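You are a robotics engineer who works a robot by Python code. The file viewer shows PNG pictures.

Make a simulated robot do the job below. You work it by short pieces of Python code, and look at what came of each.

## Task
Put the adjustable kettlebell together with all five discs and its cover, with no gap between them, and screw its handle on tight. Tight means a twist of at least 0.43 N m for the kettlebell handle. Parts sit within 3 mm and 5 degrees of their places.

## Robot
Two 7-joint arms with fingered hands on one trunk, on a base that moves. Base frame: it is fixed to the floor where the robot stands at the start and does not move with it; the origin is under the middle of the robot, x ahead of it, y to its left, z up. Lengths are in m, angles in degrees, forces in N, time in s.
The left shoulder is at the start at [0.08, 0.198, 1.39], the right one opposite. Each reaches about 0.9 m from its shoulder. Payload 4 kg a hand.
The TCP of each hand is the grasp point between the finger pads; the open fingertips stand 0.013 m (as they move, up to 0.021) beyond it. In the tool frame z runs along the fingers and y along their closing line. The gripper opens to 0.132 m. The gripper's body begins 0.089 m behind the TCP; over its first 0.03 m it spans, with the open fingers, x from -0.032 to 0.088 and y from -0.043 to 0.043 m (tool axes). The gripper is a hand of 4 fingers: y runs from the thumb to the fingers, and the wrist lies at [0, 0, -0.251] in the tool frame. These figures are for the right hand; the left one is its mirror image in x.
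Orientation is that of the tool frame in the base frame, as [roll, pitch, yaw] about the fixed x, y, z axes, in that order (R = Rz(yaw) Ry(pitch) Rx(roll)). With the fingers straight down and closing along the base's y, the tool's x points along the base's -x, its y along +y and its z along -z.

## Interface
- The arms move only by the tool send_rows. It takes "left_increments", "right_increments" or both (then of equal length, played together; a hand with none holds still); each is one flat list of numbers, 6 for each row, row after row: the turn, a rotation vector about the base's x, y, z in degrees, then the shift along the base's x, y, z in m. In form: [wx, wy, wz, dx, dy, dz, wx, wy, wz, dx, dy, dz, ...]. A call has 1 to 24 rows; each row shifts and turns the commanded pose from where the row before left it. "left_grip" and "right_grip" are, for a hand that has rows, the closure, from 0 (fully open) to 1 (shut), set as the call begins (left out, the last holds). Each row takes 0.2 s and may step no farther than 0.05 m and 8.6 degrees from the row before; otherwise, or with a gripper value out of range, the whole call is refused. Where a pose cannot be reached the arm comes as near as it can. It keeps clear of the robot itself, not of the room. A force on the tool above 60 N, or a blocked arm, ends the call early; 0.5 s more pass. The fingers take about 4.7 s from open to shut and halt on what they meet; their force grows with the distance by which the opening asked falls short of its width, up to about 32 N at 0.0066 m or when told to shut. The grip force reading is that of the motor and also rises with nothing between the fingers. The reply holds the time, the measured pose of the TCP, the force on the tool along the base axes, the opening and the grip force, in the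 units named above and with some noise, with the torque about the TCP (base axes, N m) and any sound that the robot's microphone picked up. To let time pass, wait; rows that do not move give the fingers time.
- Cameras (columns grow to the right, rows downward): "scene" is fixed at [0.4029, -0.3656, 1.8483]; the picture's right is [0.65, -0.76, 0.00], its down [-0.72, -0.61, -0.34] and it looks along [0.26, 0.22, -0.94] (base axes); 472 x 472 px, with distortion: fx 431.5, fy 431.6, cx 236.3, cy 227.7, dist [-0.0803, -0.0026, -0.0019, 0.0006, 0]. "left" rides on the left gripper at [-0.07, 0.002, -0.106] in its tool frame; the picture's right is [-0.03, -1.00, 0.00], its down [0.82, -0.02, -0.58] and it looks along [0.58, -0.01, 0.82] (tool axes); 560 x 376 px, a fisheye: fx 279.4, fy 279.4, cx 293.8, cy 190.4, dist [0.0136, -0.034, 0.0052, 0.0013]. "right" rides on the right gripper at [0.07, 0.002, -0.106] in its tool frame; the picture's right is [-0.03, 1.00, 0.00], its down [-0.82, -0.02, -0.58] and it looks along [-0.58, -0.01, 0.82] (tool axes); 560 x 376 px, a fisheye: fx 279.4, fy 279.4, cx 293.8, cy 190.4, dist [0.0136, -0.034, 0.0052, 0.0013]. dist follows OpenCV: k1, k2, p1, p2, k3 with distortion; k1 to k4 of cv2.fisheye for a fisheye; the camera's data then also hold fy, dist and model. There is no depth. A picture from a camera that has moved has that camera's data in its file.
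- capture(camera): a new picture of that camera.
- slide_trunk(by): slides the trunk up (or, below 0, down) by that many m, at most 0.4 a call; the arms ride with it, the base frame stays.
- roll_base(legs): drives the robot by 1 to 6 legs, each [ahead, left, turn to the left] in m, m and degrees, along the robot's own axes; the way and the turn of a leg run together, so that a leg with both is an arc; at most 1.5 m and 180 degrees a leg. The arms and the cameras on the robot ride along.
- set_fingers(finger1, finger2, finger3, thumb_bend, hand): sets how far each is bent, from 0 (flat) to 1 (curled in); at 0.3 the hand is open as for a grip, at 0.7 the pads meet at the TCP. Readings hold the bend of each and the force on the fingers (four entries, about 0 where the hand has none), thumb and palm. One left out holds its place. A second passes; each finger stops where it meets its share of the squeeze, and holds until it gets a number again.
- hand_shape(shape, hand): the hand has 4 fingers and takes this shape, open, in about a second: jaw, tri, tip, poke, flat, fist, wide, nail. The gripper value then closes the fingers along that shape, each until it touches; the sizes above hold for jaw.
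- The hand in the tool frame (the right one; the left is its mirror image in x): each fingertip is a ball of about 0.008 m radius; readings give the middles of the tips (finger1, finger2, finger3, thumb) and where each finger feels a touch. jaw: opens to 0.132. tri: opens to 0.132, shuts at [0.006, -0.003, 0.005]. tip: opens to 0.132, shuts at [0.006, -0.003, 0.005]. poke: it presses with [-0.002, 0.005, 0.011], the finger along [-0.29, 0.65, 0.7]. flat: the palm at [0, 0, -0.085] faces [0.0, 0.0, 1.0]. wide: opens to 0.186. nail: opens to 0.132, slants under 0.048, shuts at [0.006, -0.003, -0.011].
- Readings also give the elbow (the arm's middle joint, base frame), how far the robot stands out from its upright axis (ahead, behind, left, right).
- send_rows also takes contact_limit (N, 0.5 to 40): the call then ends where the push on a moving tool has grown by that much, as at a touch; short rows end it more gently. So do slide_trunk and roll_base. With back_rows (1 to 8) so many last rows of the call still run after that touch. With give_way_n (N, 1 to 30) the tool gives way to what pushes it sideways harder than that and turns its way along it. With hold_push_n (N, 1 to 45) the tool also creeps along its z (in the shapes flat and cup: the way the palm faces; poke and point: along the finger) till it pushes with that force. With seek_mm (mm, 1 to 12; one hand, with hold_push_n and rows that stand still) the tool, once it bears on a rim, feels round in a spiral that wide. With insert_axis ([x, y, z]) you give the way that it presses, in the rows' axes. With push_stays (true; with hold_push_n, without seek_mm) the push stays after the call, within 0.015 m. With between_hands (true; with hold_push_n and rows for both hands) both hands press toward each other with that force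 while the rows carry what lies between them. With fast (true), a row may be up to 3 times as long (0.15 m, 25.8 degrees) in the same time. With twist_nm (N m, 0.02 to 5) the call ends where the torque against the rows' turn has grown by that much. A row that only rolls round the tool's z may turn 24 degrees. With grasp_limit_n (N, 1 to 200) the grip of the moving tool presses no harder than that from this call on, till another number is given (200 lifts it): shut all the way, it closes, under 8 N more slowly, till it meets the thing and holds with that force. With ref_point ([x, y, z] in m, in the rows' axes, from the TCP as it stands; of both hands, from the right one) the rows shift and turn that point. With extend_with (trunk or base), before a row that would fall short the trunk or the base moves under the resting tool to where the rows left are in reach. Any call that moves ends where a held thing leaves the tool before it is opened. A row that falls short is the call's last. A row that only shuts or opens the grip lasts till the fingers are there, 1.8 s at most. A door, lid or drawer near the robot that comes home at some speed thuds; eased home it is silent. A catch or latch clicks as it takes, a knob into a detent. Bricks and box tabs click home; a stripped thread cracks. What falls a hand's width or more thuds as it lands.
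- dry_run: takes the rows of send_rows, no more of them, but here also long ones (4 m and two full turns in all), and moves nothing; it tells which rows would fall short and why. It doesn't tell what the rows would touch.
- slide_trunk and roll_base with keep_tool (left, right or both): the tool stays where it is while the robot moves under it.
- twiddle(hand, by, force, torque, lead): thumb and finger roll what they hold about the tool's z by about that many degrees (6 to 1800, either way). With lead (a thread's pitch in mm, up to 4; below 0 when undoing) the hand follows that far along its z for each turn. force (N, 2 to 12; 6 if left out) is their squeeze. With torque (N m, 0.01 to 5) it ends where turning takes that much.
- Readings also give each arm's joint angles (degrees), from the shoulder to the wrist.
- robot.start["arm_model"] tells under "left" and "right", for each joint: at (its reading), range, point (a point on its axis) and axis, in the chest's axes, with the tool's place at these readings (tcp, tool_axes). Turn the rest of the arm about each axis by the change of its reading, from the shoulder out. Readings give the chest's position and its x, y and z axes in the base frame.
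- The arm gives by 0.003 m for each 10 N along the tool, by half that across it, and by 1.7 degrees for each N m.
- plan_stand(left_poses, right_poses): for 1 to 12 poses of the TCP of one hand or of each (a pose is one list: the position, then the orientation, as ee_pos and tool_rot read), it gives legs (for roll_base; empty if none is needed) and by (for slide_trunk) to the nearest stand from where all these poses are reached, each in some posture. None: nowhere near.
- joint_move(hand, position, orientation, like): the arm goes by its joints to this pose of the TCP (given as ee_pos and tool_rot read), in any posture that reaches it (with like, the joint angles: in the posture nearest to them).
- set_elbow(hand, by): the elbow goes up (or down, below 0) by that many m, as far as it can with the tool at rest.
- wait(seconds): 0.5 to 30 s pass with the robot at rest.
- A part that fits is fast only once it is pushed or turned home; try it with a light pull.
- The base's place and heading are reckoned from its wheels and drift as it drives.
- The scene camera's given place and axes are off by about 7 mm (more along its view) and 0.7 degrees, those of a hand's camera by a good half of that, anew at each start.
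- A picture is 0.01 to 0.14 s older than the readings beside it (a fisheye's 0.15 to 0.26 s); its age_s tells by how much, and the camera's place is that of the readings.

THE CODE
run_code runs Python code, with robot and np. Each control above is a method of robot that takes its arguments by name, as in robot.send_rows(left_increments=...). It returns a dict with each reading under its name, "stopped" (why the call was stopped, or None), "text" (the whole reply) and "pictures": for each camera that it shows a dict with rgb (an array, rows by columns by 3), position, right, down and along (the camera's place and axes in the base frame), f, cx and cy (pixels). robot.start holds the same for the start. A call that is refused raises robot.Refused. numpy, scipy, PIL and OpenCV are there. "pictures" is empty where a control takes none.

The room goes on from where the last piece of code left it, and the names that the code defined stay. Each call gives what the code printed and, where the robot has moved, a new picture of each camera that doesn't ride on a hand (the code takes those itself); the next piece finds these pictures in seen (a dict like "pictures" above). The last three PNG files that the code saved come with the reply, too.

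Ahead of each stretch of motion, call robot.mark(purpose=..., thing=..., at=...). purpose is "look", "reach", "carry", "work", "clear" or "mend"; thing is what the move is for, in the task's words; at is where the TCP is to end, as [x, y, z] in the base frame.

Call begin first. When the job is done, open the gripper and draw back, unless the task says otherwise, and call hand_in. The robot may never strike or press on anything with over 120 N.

Request:
begin()

```text
The code runs in /workdir/runs/start0.
time: 0.0
left_ee_pos: [0.3742, 0.1058, 0.9869]
left_tool_rot: [-180.0, 0.0, 180.0]
left_ft_force: [0.8, -0.7, -0.2]
left_ft_torque: [-0.01, -0.03, 0.0]
left_finger_gap: 0.1319
left_grip_force: 0.1
left_shape: jaw
left_bend: [0.3, 0.3, 0.3, 0.3]
left_finger forces: [0.0, 0.0, 0.0, 0.1, 0.0, 0.0]
left_fingertips: [[-0.0181, 0.0735, 0.005], [0.0179, 0.074, 0.0045], [0.0172, -0.0744, 0.0053], [-0.0175, -0.0741, 0.005]]
left_joint angles: [-17.5, -40.2, 74.3, 80.9, 115.1, 153.6, -137.4]
left_elbow: [0.0943, 0.1938, 1.1417]
right_ee_pos: [0.3715, -0.2703, 0.9857]
right_tool_rot: [180.0, -0.1, -180.0]
right_ft_force: [-0.5, -0.1, -0.1]
right_ft_torque: [0.01, 0.01, -0.02]
right_finger_gap: 0.1321
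right_grip_force: 0.0
right_shape: jaw
right_bend: [0.3, 0.3, 0.3, 0.3]
right_finger forces: [0.0, 0.1, 0.0, 0.1, 0.0, 0.0]
right_fingertips: [[0.0178, 0.0731, 0.0048], [-0.0176, 0.0732, 0.0051], [-0.0178, -0.0744, 0.0049], [0.0181, -0.0739, 0.0052]]
right_joint angles: [14.0, -39.1, 69.7, 86.2, 110.2, 159.2, 6.2]
right_elbow: [0.0887, -0.2011, 1.1299]
trunk travel left (down, up): [-0.799, 0.041]
robot x, y, heading: [0.0003, -0.0025, -0.2]
stands out: [0.469, 0.275, 0.299, 0.353]
chest position: [0.0019, -0.0001, 1.3887]
chest axes: [[1.0, 0.0, -0.001], [0.0, 1.0, 0.0003], [0.001, -0.0003, 1.0]]
at 0 s; pictures: scene
```

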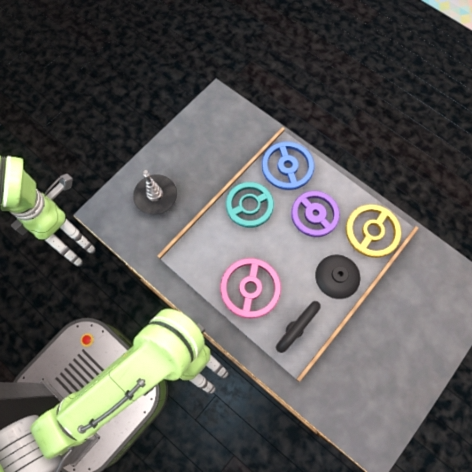

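```python
from PIL import Image
import cv2, json
print(robot.start.keys())
for k,v in robot.start.items():
    if k not in('pictures','text'): print(k,v)
p=robot.start['pictures']['scene']
print({k:v for k,v in p.items() if k!='rgb'})
im=Image.fromarray(p['rgb']); im.resize((1416,1416),Image.LANCZOS).save('scene.png')
L=robot.capture(camera='left'); Rr=robot.capture(camera='right')
for n,c in(('left',L),('right',Rr)):
    q=c['pictures'][n]; print({k:v for k,v in q.items() if k!='rgb'})
    Image.fromarray(q['rgb']).resize((1120,752),Image.LANCZOS).save(n+'.png')
```

```text
dict_keys(['stopped', 'text', 'time', 'left_ee_pos', 'left_tool_rot', 'left_ft_force', 'left_ft_torque', 'left_finger_gap', 'left_grip_force', 'left_shape', 'left_bend', 'left_finger forces', 'left_fingertips', 'left_joint angles', 'left_elbow', 'right_ee_pos', 'right_tool_rot', 'right_ft_force', 'right_ft_torque', 'right_finger_gap', 'right_grip_force', 'right_shape', 'right_bend', 'right_finger forces', 'right_fingertips', 'right_joint angles', 'right_elbow', 'trunk travel left (down, up)', 'robot x, y, heading', 'stands out', 'chest position', 'chest axes', 'pictures', 'arm_model'])
stopped None
time 0.0
left_ee_pos [0.3742, 0.1058, 0.9869]
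left_tool_rot [-180.0, 0.0, 180.0]
left_ft_force [0.8, -0.7, -0.2]
left_ft_torque [-0.01, -0.03, 0.0]
left_finger_gap 0.1319
left_grip_force 0.1
left_shape jaw
left_bend [0.3, 0.3, 0.3, 0.3]
left_finger forces [0.0, 0.0, 0.0, 0.1, 0.0, 0.0]
left_fingertips [[-0.0181, 0.0735, 0.005], [0.0179, 0.074, 0.0045], [0.0172, -0.0744, 0.0053], [-0.0175, -0.0741, 0.005]]
left_joint angles [-17.5, -40.2, 74.3, 80.9, 115.1, 153.6, -137.4]
left_elbow [0.0943, 0.1938, 1.1417]
right_ee_pos [0.3715, -0.2703, 0.9857]
right_tool_rot [180.0, -0.1, -180.0]
right_ft_force [-0.5, -0.1, -0.1]
right_ft_torque [0.01, 0.01, -0.02]
right_finger_gap 0.1321
right_grip_force 0.0
right_shape jaw
right_bend [0.3, 0.3, 0.3, 0.3]
right_finger forces [0.0, 0.1, 0.0, 0.1, 0.0, 0.0]
right_fingertips [[0.0178, 0.0731, 0.0048], [-0.0176, 0.0732, 0.0051], [-0.0178, -0.0744, 0.0049], [0.0181, -0.0739, 0.0052]]
right_joint angles [14.0, -39.1, 69.7, 86.2, 110.2, 159.2, 6.2]
right_elbow [0.0887, -0.2011, 1.1299]
trunk travel left (down, up) [-0.799, 0.041]
robot x, y, heading [0.0003, -0.0025, -0.2]
stands out [0.469, 0.275, 0.299, 0.353]
chest position [0.0019, -0.0001, 1.3887]
chest axes [[1.0, 0.0, -0.001], [0.0, 1.0, 0.0003], [0.001, -0.0003, 1.0]]
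arm_model {'left': {'at': [-17.5, -40.21, 74.27, 80.89, 115.14, 153.6, -137.36], 'range': [[-107.0, 107.0], [-66.0, 124.0], [-26.0, 95.0], [2.0, 147.0], [-164.0, 164.0], [-164.0, 164.0], [-172.0, 172.0]], 'point': [[0.0785, 0.1979, 0.1002], [0.0786, 0.1979, 0.0002], [-0.0247, 0.2305, -0.1282], [0.0936, 0.1932, -0.247], [0.1925, 0.162, -0.2384], [0.3718, 0.1054, -0.1507], [0.3719, 0.1054, -0.2207]], 'axis': [[-0.001, 0.0003, 1.0], [-0.3007, -0.9537, -0.0001], [-0.3007, -0.9537, -0.0001], [-0.3007, -0.9537, -0.0001], [-0.8643, 0.2725, -0.4228], [-0.6377, 0.5868, 0.499], [-0.0013, 0.0006, 1.0]], 'slides': [False, False, False, False, False, False, False], 'tcp': [0.3722, 0.1053, -0.402], 'tool_axes': [[-1.0, -0.0002, -0.0013], [-0.0002, 1.0, -0.0006], [0.0013, -0.0006, -1.0]]}, 'right': {'at': [13.99, -39.13, 69.71, 86.23, 110.17, 159.19, 6.18], 'range': [[-107.0, 107.0], [-66.0, 124.0], [-26.0, 95.0], [2.0, 147.0], [-164.0, 164.0], [-164.0, 164.0], [-172.0, 172.0]], 'point': [[0.0785, -0.1971, 0.1003], [0.0786, -0.1972, 0.0003], [-0.0241, -0.1716, -0.1301], [0.089, -0.1998, -0.2562], [0.1893, -0.2247, -0.2443], [0.3689, -0.2695, -0.1505], [0.369, -0.2695, -0.2205]], 'axis': [[0.001, -0.0003, -1.0], [-0.2417, -0.9703, 0.0], [-0.2417, -0.9703, 0.0], [-0.2417, -0.9703, 0.0], [0.8656, -0.2156, 0.452], [0.8616, 0.093, -0.499], [0.0014, -0.0002, -1.0]], 'slides': [False, False, False, False, False, False, False], 'tcp': [0.3693, -0.2695, -0.4018], 'tool_axes': [[-1.0, 0.0001, -0.0014], [0.0001, 1.0, -0.0002], [0.0014, -0.0002, -1.0]]}}
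{'position': array([ 0.4029, -0.3656,  1.8483]), 'right': array([ 0.6494, -0.7604,  0.    ]), 'down': array([-0.7163, -0.6117, -0.3359]), 'along': array([ 0.2554,  0.2181, -0.9419]), 'f': 431.5, 'cx': 236.3, 'cy': 227.7, 'fy': 431.6, 'dist': array([-0.0803, -0.0026, -0.0019,  0.0006,  0.    ]), 'model': 'radial', 'age_s': 0.093}
{'position': array([0.4424, 0.1072, 1.0918]), 'right': array([ 2.660e-02, -9.997e-01, -3.000e-04]), 'down': array([-0.816 , -0.0219,  0.5776]), 'along': array([-0.5774, -0.0152, -0.8163]), 'f': 279.4, 'cx': 293.8, 'cy': 190.4, 'fy': 279.4, 'dist': array([ 0.0136, -0.034 ,  0.0052,  0.0013]), 'model': 'fisheye', 'age_s': 0.201}
{'position': array([ 0.3017, -0.27  ,  1.0937]), 'right': array([0.0273, 0.9997, 0.    ]), 'down': array([ 0.817 , -0.0223,  0.5763]), 'along': array([ 0.5761, -0.0157, -0.8172]), 'f': 279.4, 'cx': 293.8, 'cy': 190.4, 'fy': 279.4, 'dist': array([ 0.0136, -0.034 ,  0.0052,  0.0013]), 'model': 'fisheye', 'age_s': 0.189}
at 0 s; pictures: scene.png, left.png, right.png
```

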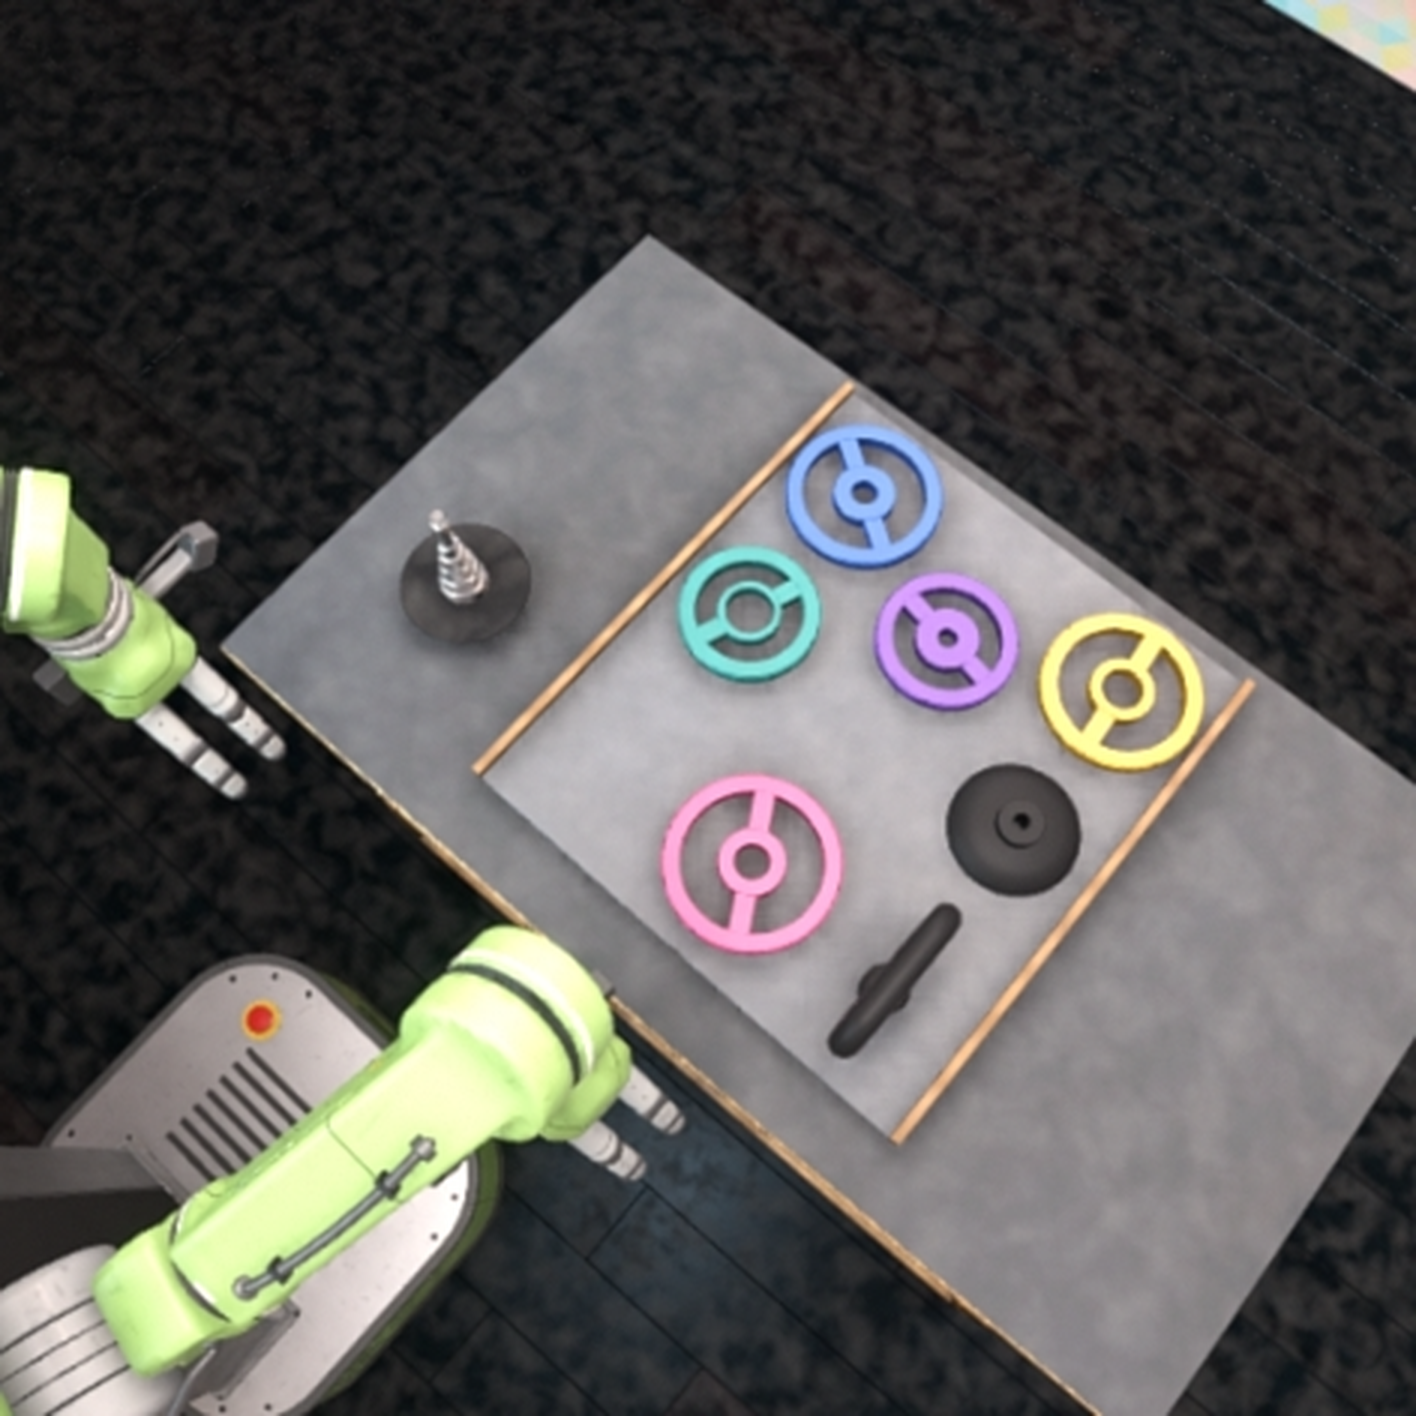

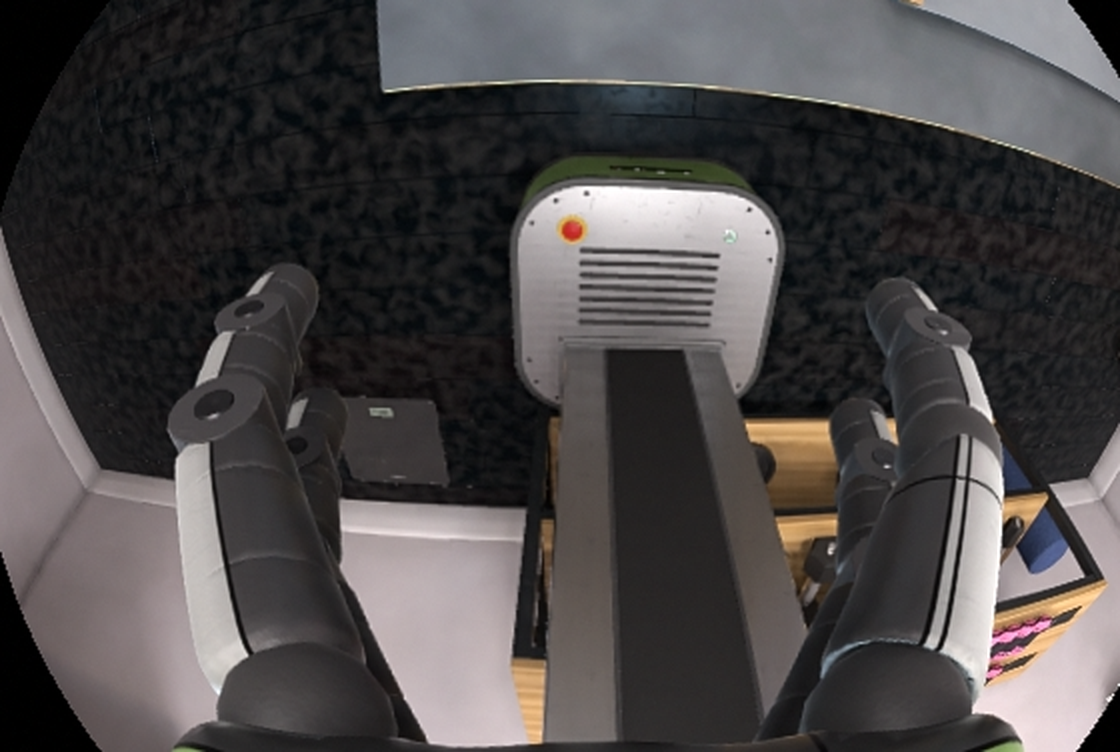

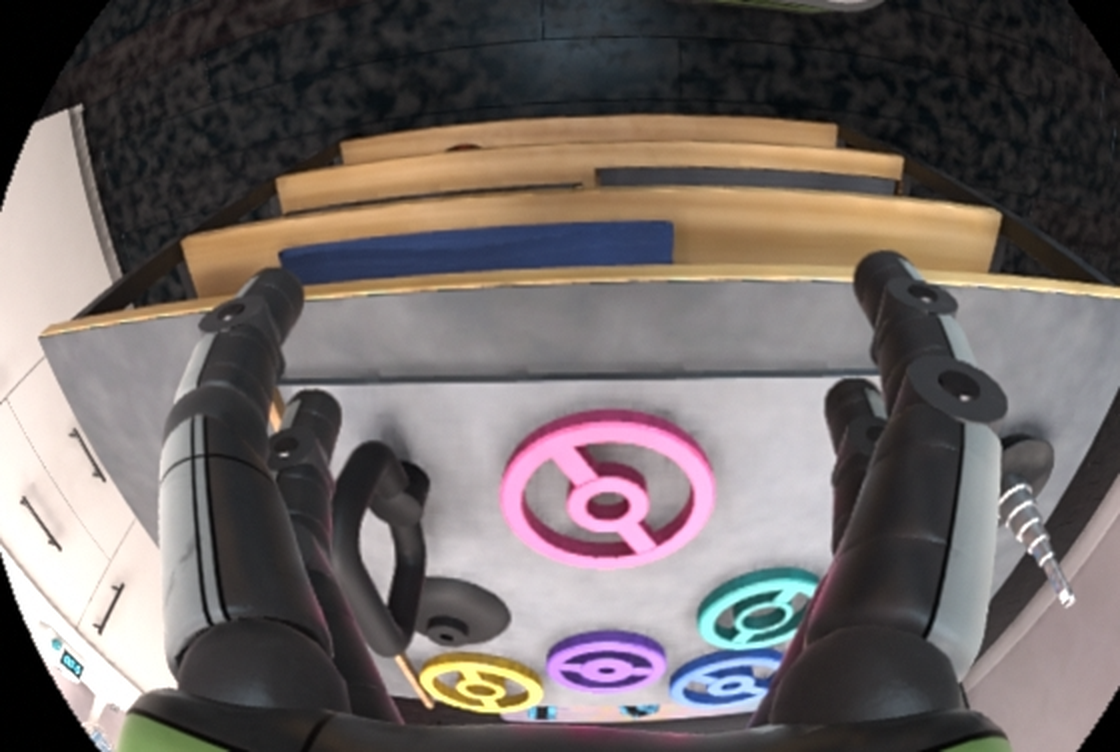

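```python
from scipy.spatial.transform import Rotation as Rot
from scipy.optimize import least_squares
np.set_printoptions(precision=4,suppress=True,linewidth=150)
def cap(n,k=1):
    ps=[robot.capture(camera=n)['pictures'][n] for i in range(k)]
    q=dict(ps[-1]); q['rgb']=np.mean([p['rgb'].astype(float) for p in ps],0).round().astype(np.uint8)
    for key in('position','right','down','along'): q[key]=np.mean([p[key] for p in ps],0)
    return q
def Kof(p): return np.array([[p['f'],0,p['cx']],[0,p.get('fy',p['f']),p['cy']],[0,0,1.]])
def Rof(p): return np.array([p['right'],p['down'],p['along']]).T
def rays(p,uv):
    uv=np.array(uv,float).reshape(-1,1,2)
    if p['model']=='fisheye': n=cv2.fisheye.undistortPoints(uv,Kof(p),np.array(p['dist'],float))
    else: n=cv2.undistortPoints(uv,Kof(p),np.array(p['dist'],float))
    n=n.reshape(-1,2); d=np.c_[n,np.ones(len(n))]@Rof(p).T
    return d/np.linalg.norm(d,axis=1)[:,None]
def proj(p,X):
    X=np.array(X,float).reshape(-1,3); c=(X-p['position'])@np.linalg.inv(Rof(p)).T
    if p['model']=='fisheye': uv,_=cv2.fisheye.projectPoints(c.reshape(-1,1,3),np.zeros(3),np.zeros(3),Kof(p),np.array(p['dist'],float))
    else: uv,_=cv2.projectPoints(c,np.zeros(3),np.zeros(3),Kof(p),np.array(p['dist'],float))
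    return uv.reshape(-1,2)
def onz(p,uv,z):
    d=rays(p,uv); t=(z-p['position'][2])/d[:,2]; return p['position']+d*t[:,None]
def tri(obs):
    A=np.zeros((3,3));b=np.zeros(3);Ms=[]
    for p,uv in obs:
        d=rays(p,uv)[0];M=np.eye(3)-np.outer(d,d);A+=M;b+=M@p['position'];Ms.append((M,p['position']))
    X=np.linalg.solve(A,b); return X,[round(float(np.linalg.norm(M@(X-o))),4) for M,o in Ms]
def zoom(p,x0,y0,x1,y1,s,name,gamma=1.0,pts=None,grid=10):
    a=p['rgb'][y0:y1,x0:x1].astype(float)/255
    a=(a**gamma*255).astype(np.uint8)
    a=cv2.resize(a,None,fx=s,fy=s,interpolation=cv2.INTER_CUBIC)
    if grid:
      for x in range((x0+grid-1)//grid*grid,x1,grid):
        X=int((x-x0+.5)*s); cv2.line(a,(X,0),(X,8),(255,255,0),1); cv2.putText(a,str(x),(X-12,20),0,.4,(255,255,0),1)
      for y in range((y0+grid-1)//grid*grid,y1,grid):
        Y=int((y-y0+.5)*s); cv2.line(a,(0,Y),(8,Y),(255,255,0),1); cv2.putText(a,str(y),(10,Y+4),0,.4,(255,255,0),1)
    if pts is not None:
        for u,v in pts: cv2.circle(a,(int((u-x0+.5)*s),int((v-y0+.5)*s)),1,(255,0,0),-1)
    Image.fromarray(a).save(name)
S0=cap('scene',8); R0=cap('right',8); L0=cap('left',4)
zoom(S0,120,155,190,225,14,'a.png',0.8)
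zoom(S0,210,130,420,370,6,'b.png',0.7)
zoom(R0,150,190,550,376,4,'c.png',0.7,grid=20)
```

```text
at 0 s; pictures: a.png, b.png, c.png
```

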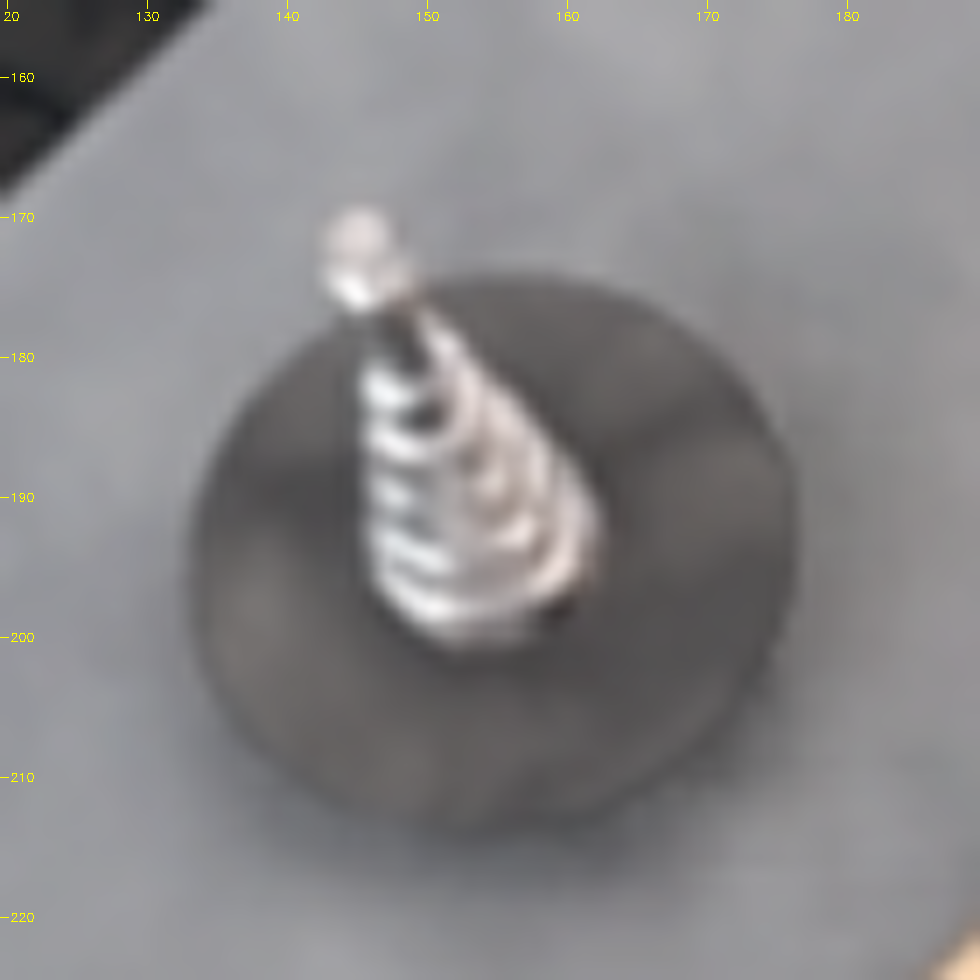

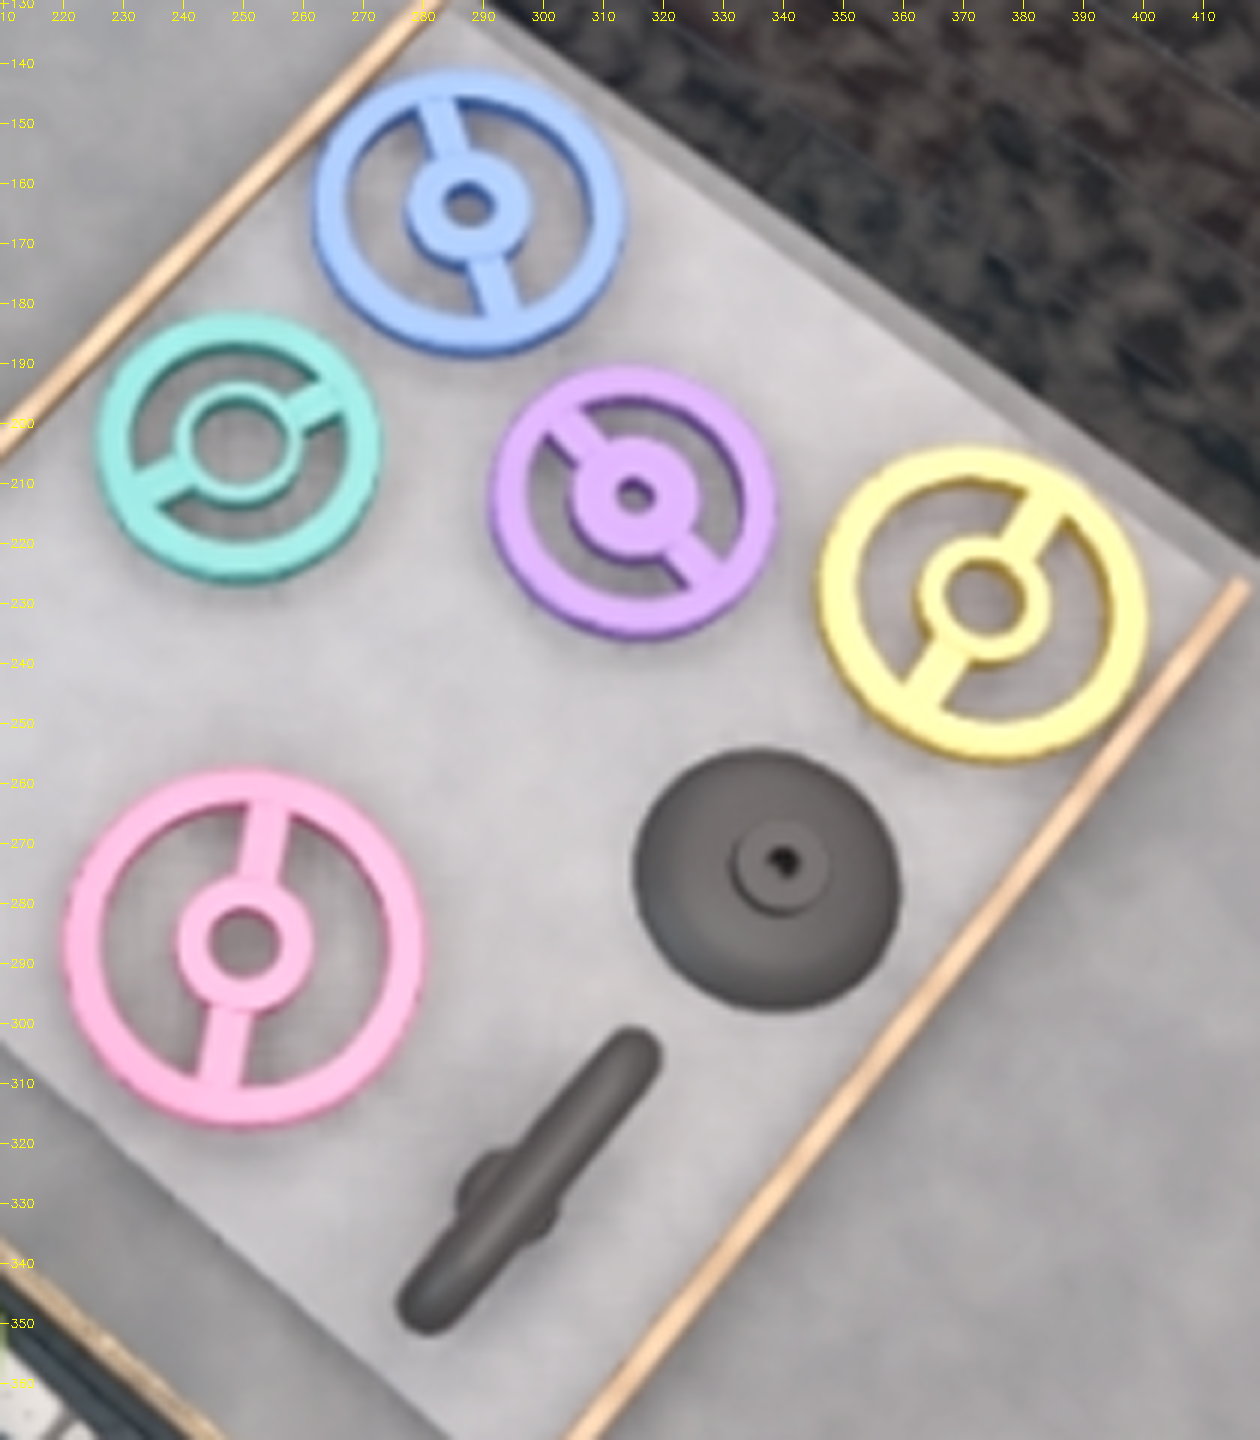

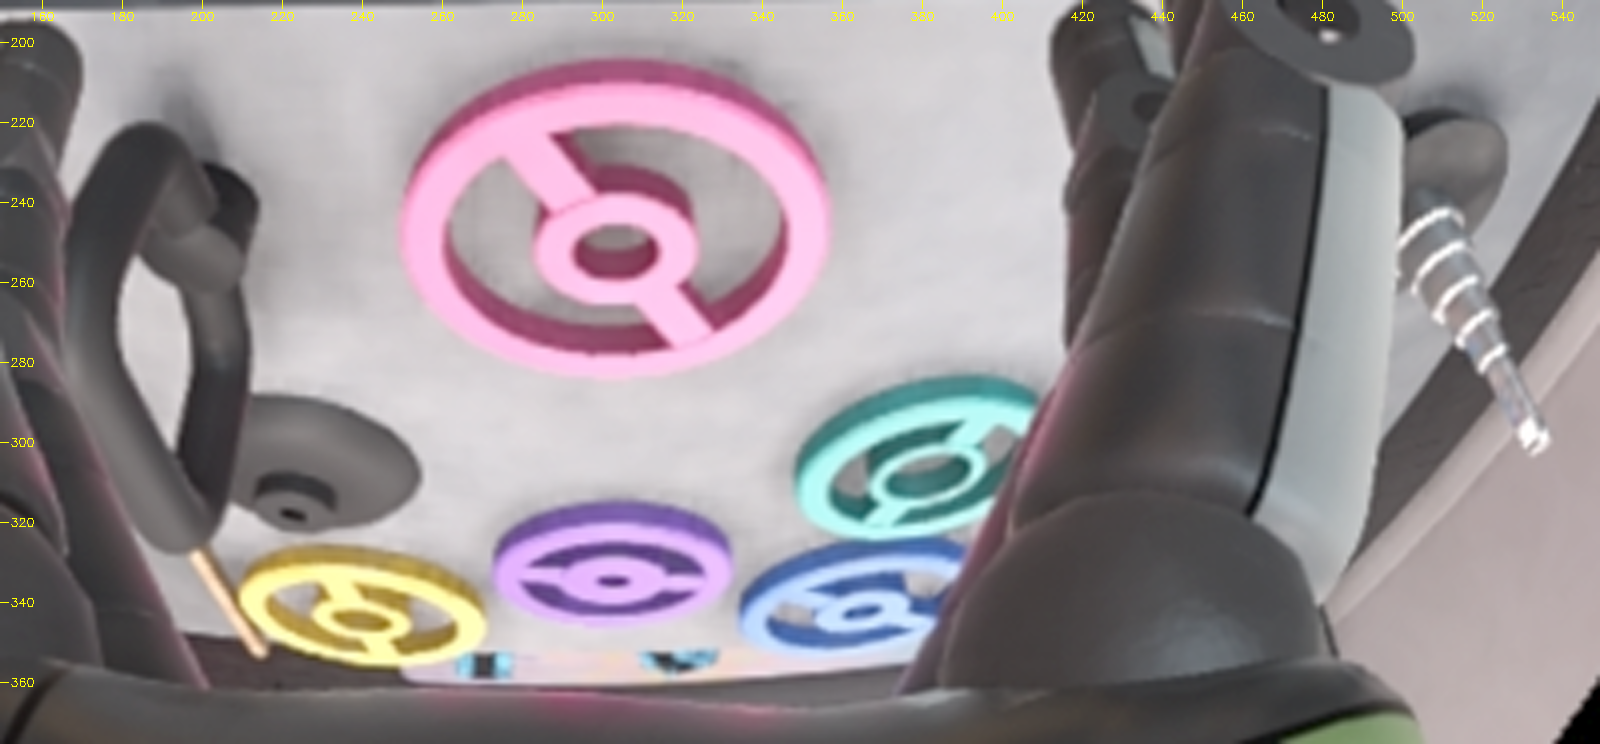

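```python
def sb(x,y): return (210+x/6-.5,130+y/6-.5)
def rc(x,y): return (150+x/4-.5,190+y/4-.5)
def sa(x,y): return (120+x/14-.5,155+y/14-.5)
pairs=dict(teal=(sb(240,442),rc(928,475)),yellow=(sb(985,598),rc(358,620)),pink=(sb(245,943),rc(616,250)),blue=(sb(469,205),rc(860,611)),purple=(sb(635,496),rc(613,581)),cover=(sb(783,862),rc(293,514)),post=(sa(360,235),rc(1538,445)),rail=(sb(1243,583),rc(262,655)))
for k,(a,b) in pairs.items():
    print(k,*tri([(S0,a),(R0,b)]))
for z in (0.80,0.82,0.84,.86):
    print(z,'base',onz(S0,sa(495,550),z),'corner',onz(S0,(223/3-.5,648/3-.5),z),onz(L0,(384/2-.5,90/2-.5),z))
print(tri([(S0,(223/3-.5,648/3-.5)),(L0,(384/2-.5,90/2-.5))]))
zoom(R0,480,205,560,315,10,'a.png',0.9)
zoom(R0,150,200,270,345,8,'b.png',0.6)
```

```text
teal [ 0.749  -0.1181  0.8392] [0.0036, 0.0036]
yellow [ 0.8916 -0.4012  0.8449] [0.006, 0.006]
pink [ 0.5846 -0.2592  0.8388] [0.0055, 0.0055]
blue [ 0.8991 -0.1237  0.8416] [0.0044, 0.0044]
purple [ 0.8352 -0.2617  0.8431] [0.0048, 0.0048]
cover [ 0.7414 -0.4018  0.8583] [0.0057, 0.0057]
post [0.6132 0.0895 0.9582] [0.0008, 0.0008]
rail [ 0.9703 -0.4798  0.8417] [0.0044, 0.0044]
0.8 base [[0.6191 0.1042 0.8   ]] corner [[0.4345 0.225  0.8   ]] [[0.4189 0.2131 0.8   ]]
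0.82 base [[0.615  0.0953 0.82  ]] corner [[0.4339 0.2138 0.82  ]] [[0.4206 0.2058 0.82  ]]
0.84 base [[0.6109 0.0863 0.84  ]] corner [[0.4333 0.2025 0.84  ]] [[0.4222 0.1986 0.84  ]]
0.86 base [[0.6067 0.0773 0.86  ]] corner [[0.4327 0.1912 0.86  ]] [[0.4238 0.1913 0.86  ]]
(array([0.4288, 0.1813, 0.8817]), [0.0038, 0.0038])
at 0 s; pictures: a.png, b.png
```

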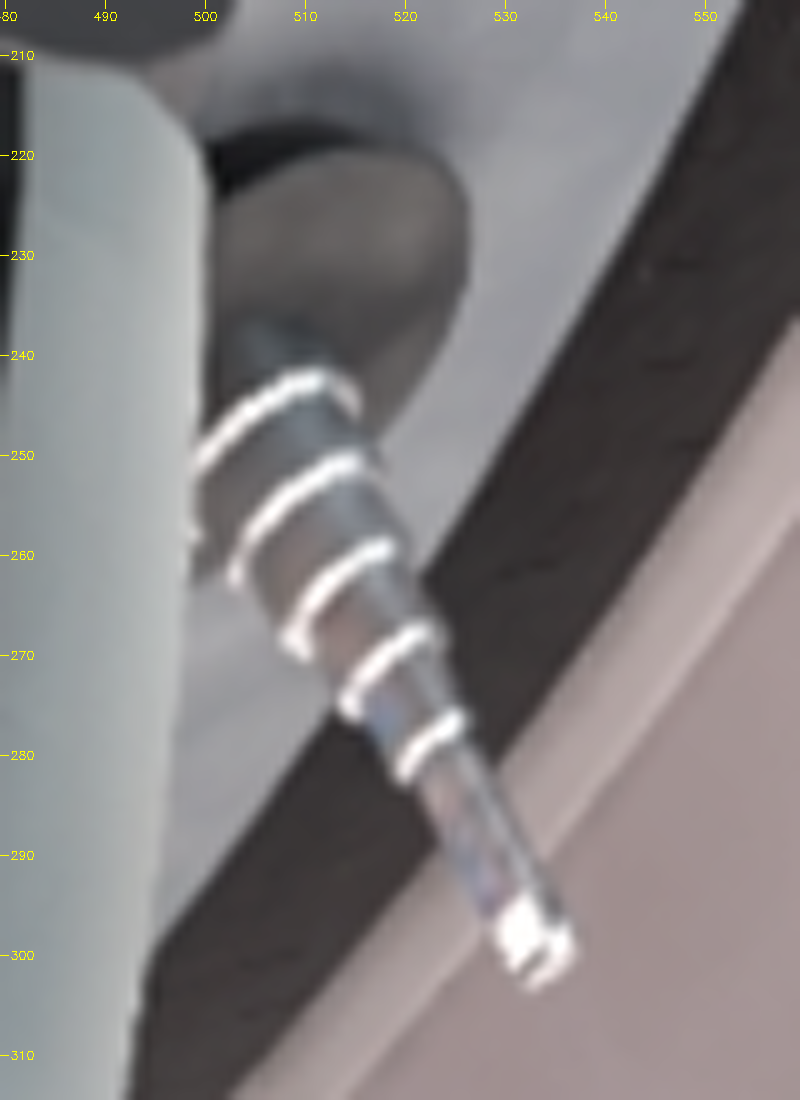

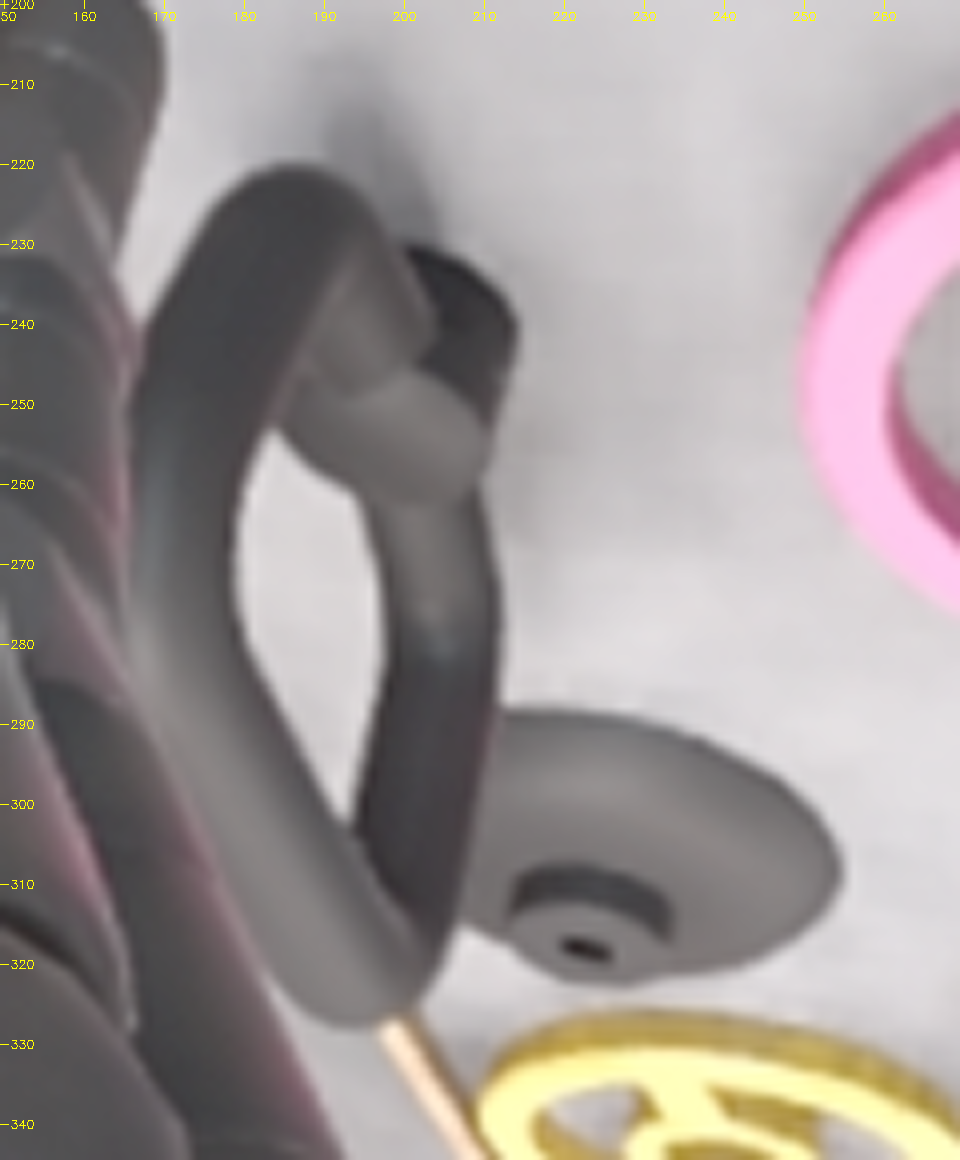

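```python
def ortho(p,z,x0,x1,y0,y1,res,name=None,gamma=.8,step=0.05):
    xs=np.arange(x1,x0,-res); ys=np.arange(y1,y0,-res)
    Y,X=np.meshgrid(ys,xs); uv=proj(p,np.c_[X.ravel(),Y.ravel(),np.full(X.size,z)]).reshape(*X.shape,2).astype(np.float32)
    a=cv2.remap(p['rgb'],uv[...,0],uv[...,1],cv2.INTER_CUBIC); a=((a/255.)**gamma*255).astype(np.uint8)
    if name:
        b=a.copy()
        for x in np.arange(np.ceil(x0/step)*step,x1,step):
            r=int(round((x1-x)/res)); cv2.line(b,(0,r),(12,r),(255,255,0),1); cv2.putText(b,'%.2f'%x,(14,r+4),0,.45,(255,255,0),1)
        for y in np.arange(np.ceil(y0/step)*step,y1,step):
            c=int(round((y1-y)/res)); cv2.line(b,(c,0),(c,12),(255,255,0),1); cv2.putText(b,'%.2f'%y,(c-20,26),0,.45,(255,255,0),1)
        Image.fromarray(b).save(name)
    return a
ortho(S0,0.84,0.40,1.02,-0.55,0.22,0.0006,'a.png')
ortho(R0,0.84,0.40,1.02,-0.55,0.22,0.0006,'b.png')
print('estop',tri([(S0,(260/3-.5,1020/3-.5)),(L0,(572/2-.5,230/2-.5))]))
for z in (0.05,0.15,0.25,.3): print(z,onz(L0,[(650/2,156/2),(650/2,180/2)],z),onz(R0,(800/2,12/2),z))
for x in (0.75,0.835,0.9):
    print(x,robot.plan_stand(right_poses=[[x,-0.12,0.845,180,0,180]]))
print(robot.plan_stand(right_poses=[[0.9,-0.12,0.845,180,0,180],[0.89,-0.4,0.845,180,0,180],[0.61,0.09,1.0,180,0,180],[0.61,0.09,0.85,180,0,180]]))
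```

```text
estop (array([0.1569, 0.1247, 0.2977]), [0.0002, 0.0002])
0.05 [[ 0.2209 -0.0146  0.05  ]
 [ 0.1736 -0.0177  0.05  ]] [[0.2304 0.1171 0.05  ]]
0.15 [[ 0.2421 -0.0029  0.15  ]
 [ 0.1994 -0.0058  0.15  ]] [[0.2372 0.08   0.15  ]]
0.25 [[0.2634 0.0088 0.25  ]
 [0.2252 0.0062 0.25  ]] [[0.2441 0.0429 0.25  ]]
0.3 [[0.274  0.0146 0.3   ]
 [0.2381 0.0122 0.3   ]] [[0.2475 0.0243 0.3   ]]
0.75 {'stopped': None, 'text': 'legs: [[0.075, 0.0, 0.0], [0.0, 0.0, 30.0]]\nby: -0.2', 'legs': [[0.075, 0.0, 0.0], [0.0, 0.0, 30.0]], 'by': -0.2, 'pictures': {}}
0.835 {'stopped': None, 'text': 'legs: [[0.525, 0.525, 0.0]]\nby: -0.2', 'legs': [[0.525, 0.525, 0.0]], 'by': -0.2, 'pictures': {}}
0.9 {'stopped': None, 'text': 'legs: [[0.6, 0.525, 0.0]]\nby: -0.2', 'legs': [[0.6, 0.525, 0.0]], 'by': -0.2, 'pictures': {}}
{'stopped': None, 'text': 'legs: None\nby: None', 'legs': None, 'by': None, 'pictures': {}}
at 0 s; pictures: scene, a.png, b.png
```

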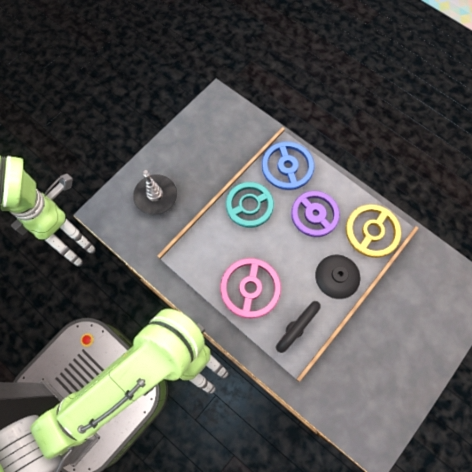

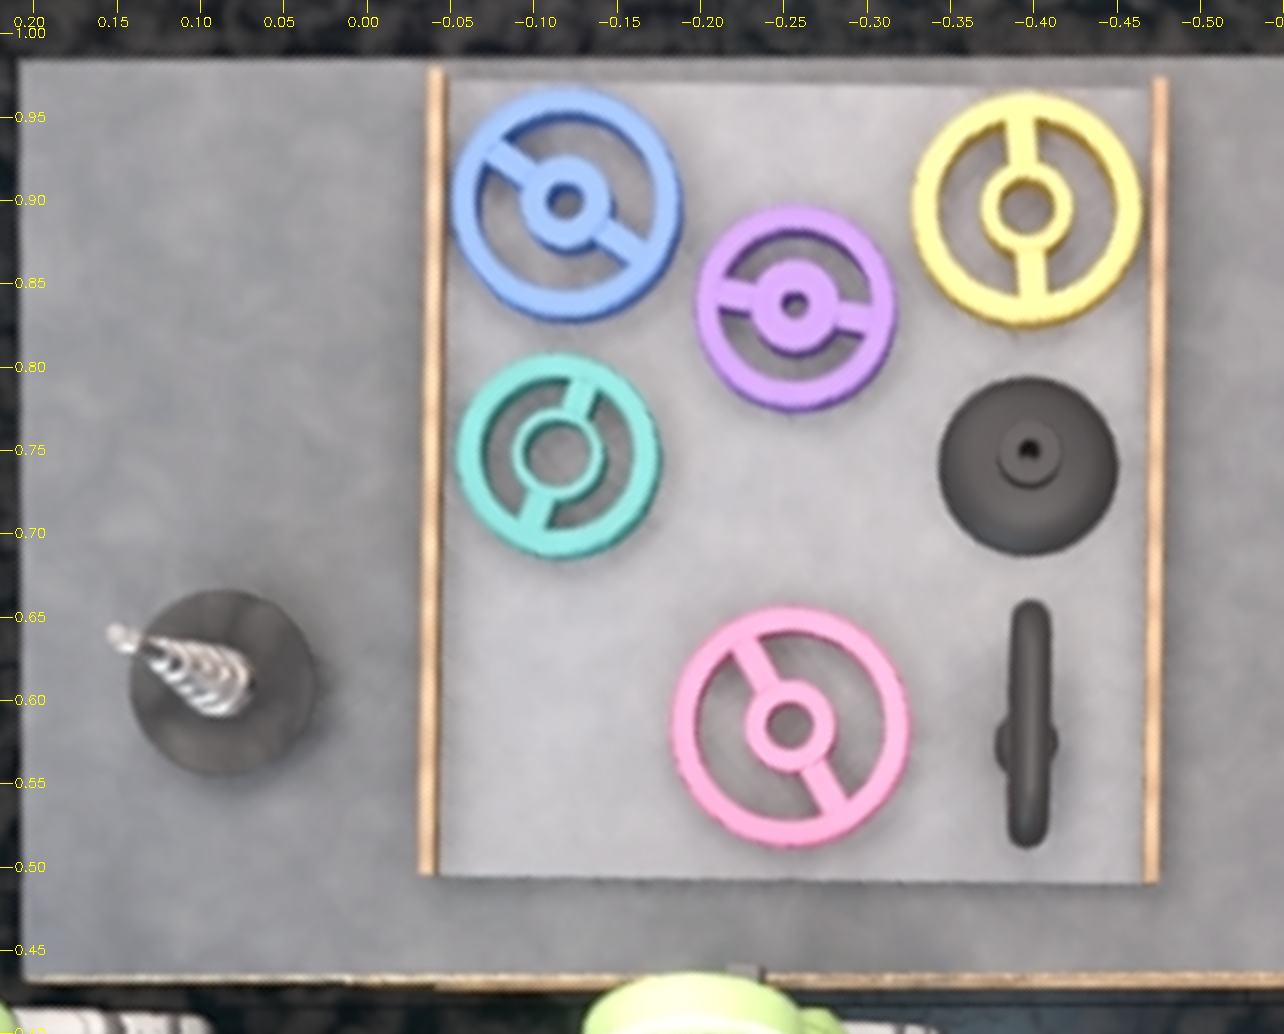

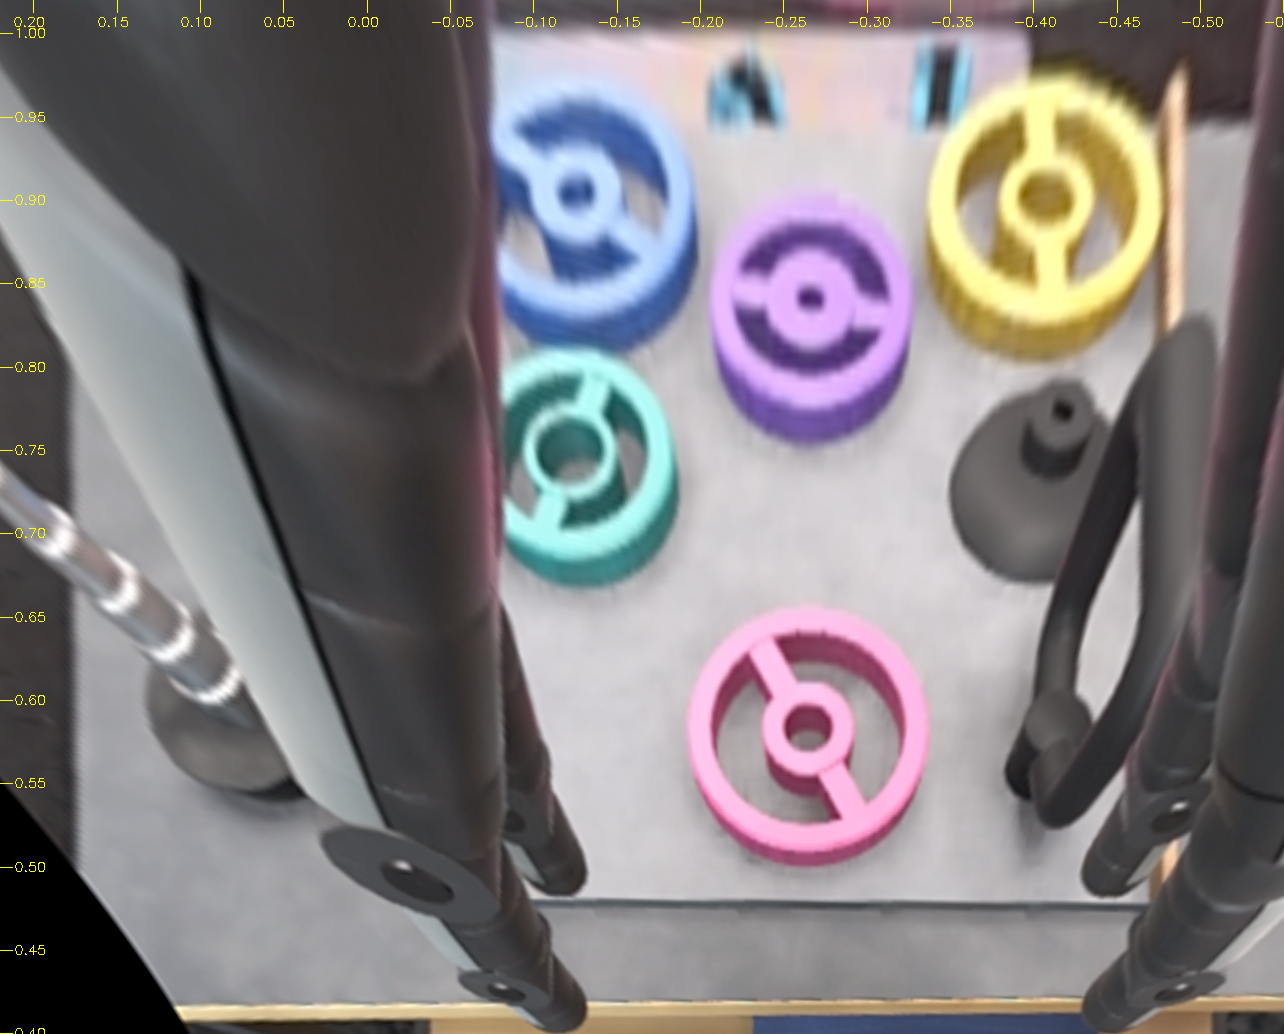

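```python
for uv in [(340,142),(836,125),(276,180),(903,155),(181,240),(1001,210),(40,335)]:
    d=rays(R0,(uv[0]/2-.5,uv[1]/2-.5))[0]; o=R0['position']
    print(uv,[o+d*(x-o[0])/d[0] for x in (0.42,0.44)])
AM=robot.start['arm_model']
def fk(hand,q):
    m=AM[hand]; Rm=np.eye(3); t=np.zeros(3); pts=[]
    for i in range(7):
        p=np.array(m['point'][i]); a=np.array(m['axis'][i]); a=a/np.linalg.norm(a)
        pts.append(Rm@p+t)
        Ri=Rot.from_rotvec(a*np.radians(q[i]-m['at'][i])).as_matrix()
        t=t+Rm@(p-Ri@p); Rm=Rm@Ri
    return Rm@np.array(m['tcp'])+t, Rm@np.array(m['tool_axes']).T, np.array(pts)
def ik(hand,pos,Rt,chest,q0=None):
    m=AM[hand]; q0=np.array(m['at'] if q0 is None else q0,float); rg=np.array(m['range'])
    def f(q):
        p,Rm,_=fk(hand,q); return np.r_[(p+chest-pos)*1000,Rot.from_matrix(Rm@Rt.T).as_rotvec()*300,(q-q0)*0.003]
    s=least_squares(f,np.clip(q0,rg[:,0]+2.1,rg[:,1]-2.1),bounds=(rg[:,0]+2,rg[:,1]-2))
    pts=fk(hand,s.x)[2]
    return s.x.round(0),round(float(np.linalg.norm(s.fun[:6])),1),(pts[3]+chest).round(3),round(float(np.linalg.norm(pts[5]-pts[1])),3)
def ori(hand,head,tilt):
    # fingers point down, leaning forward along heading 'head' by 'tilt'; camera on the near/lower side
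    R0_=np.diag([-1.,1,-1]) if hand=='right' else np.diag([1.,-1,-1])
    return Rot.from_euler('z',head,degrees=True).as_matrix()@Rot.from_euler('y',-tilt,degrees=True).as_matrix()@R0_
def tcp_for(pt,Rt,off): return np.array(pt)-Rt@np.array(off)
ch=np.array([0.132,0,1.28])
off=[0.018,0,0.007]
for n,pt,h,t in [('teal',(0.748,-0.118,0.834),-38,40),('yellow',(0.893,-0.40,0.834),-40,40),('blue',(0.899,-0.122,0.834),40,40),('purple',(0.836,-0.26,0.834),0,40),('pink',(0.585,-0.26,0.834),20,40),('postlow',(0.612,0.088,0.84),25,40),('posthi',(0.612,0.088,0.99),25,40)]:
    Rt=ori('right',h,t); print(n,*ik('right',tcp_for(pt,Rt,off),Rt,ch))
for n,pt,h in [('pink',(0.585,-0.26,0.84),20),('pinkup',(0.585,-0.26,0.94),20),('cover',(0.74,-0.40,0.86),0),('handle',(0.575,-0.40,0.93),0),('handleup',(0.575,-0.40,0.99),0),('post',(0.612,0.088,1.01),25),('post',(0.612,0.088,1.08),25)]:
    Rt=ori('right',h,0); print(n,*ik('right',np.array(pt),Rt,ch))
print('left',*ik('left',np.array([0.545,0.24,0.92]),ori('left',-65,35),ch))
print('left',*ik('left',np.array([0.545,0.24,1.03]),ori('left',-65,35),ch+[0,0,.11]))
```

```text
(340, 142) [array([ 0.42  , -0.6536,  0.2747]), array([ 0.44  , -0.7185,  0.1362])]
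(836, 125) [array([0.42  , 0.1222, 0.2293]), array([0.44  , 0.1885, 0.0832])]
(276, 180) [array([ 0.42  , -0.6453,  0.4948]), array([ 0.44  , -0.7088,  0.3936])]
(903, 155) [array([0.42  , 0.1332, 0.4332]), array([0.44  , 0.2013, 0.3215])]
(181, 240) [array([ 0.42  , -0.6526,  0.6823]), array([ 0.44  , -0.7173,  0.6127])]
(1001, 210) [array([0.42  , 0.1348, 0.6469]), array([0.44  , 0.2032, 0.5713])]
(40, 335) [array([ 0.42  , -0.7037,  0.8455]), array([ 0.44  , -0.777 ,  0.8036])]
teal [-23.   5.  32.  67. 115. 100. 117.] 0.0 [ 0.347 -0.141  1.002] 0.51
yellow [ 11.  43.   9.  36. 140.  64. 109.] 0.0 [ 0.477 -0.247  1.086] 0.622
blue [ -5.  46. -12.  71. 162.  90.  32.] 83.6 [ 0.455 -0.177  1.045] 0.58
purple [  7.  31. -12.  88. 162.  80.  60.] 2.1 [ 0.384 -0.22   0.989] 0.532
pink [ 21.  -2. -12. 136. 162. 115.  18.] 35.7 [ 0.202 -0.194  0.941] 0.339
postlow [-40. -19.  42.  87. 146.  84.  81.] 0.0 [ 0.245 -0.169  0.981] 0.414
posthi [-40. -12.  52.  95. 131. 118.  61.] 0.0 [ 0.289 -0.132  1.01 ] 0.353
pink [ 10. -18.  56.  73. 122. 146.   2.] 0.0 [ 0.292 -0.211  1.012] 0.424
pinkup [ 10. -26.  88.  56. 108. 162. -12.] 0.0 [ 0.302 -0.213  1.082] 0.39
cover [ 21.  35.  24.  41. 136. 126.  25.] 0.0 [ 0.454 -0.29   1.09 ] 0.592
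handle [ 29. -13.  76.  54. 108. 161. -11.] 0.0 [ 0.324 -0.26   1.073] 0.429
handleup [ 29. -13.  93.  38. 108. 162. -12.] 8.7 [ 0.327 -0.262  1.123] 0.422
post [-35.  13.  77.  28. 108. 162.  28.] 0.0 [ 0.378 -0.078  1.152] 0.493
post [-35.  22.  90.   5. 108. 162.  28.] 0.0 [ 0.378 -0.078  1.222] 0.495
left [ 32. -28.  60.  87. 147. 162. -60.] 0.0 [0.244 0.219 1.009] 0.358
left [ 32. -28.  60.  87. 147. 162. -60.] 0.0 [0.244 0.219 1.119] 0.358
at 0 s; pictures: none, as the robot has not moved
```

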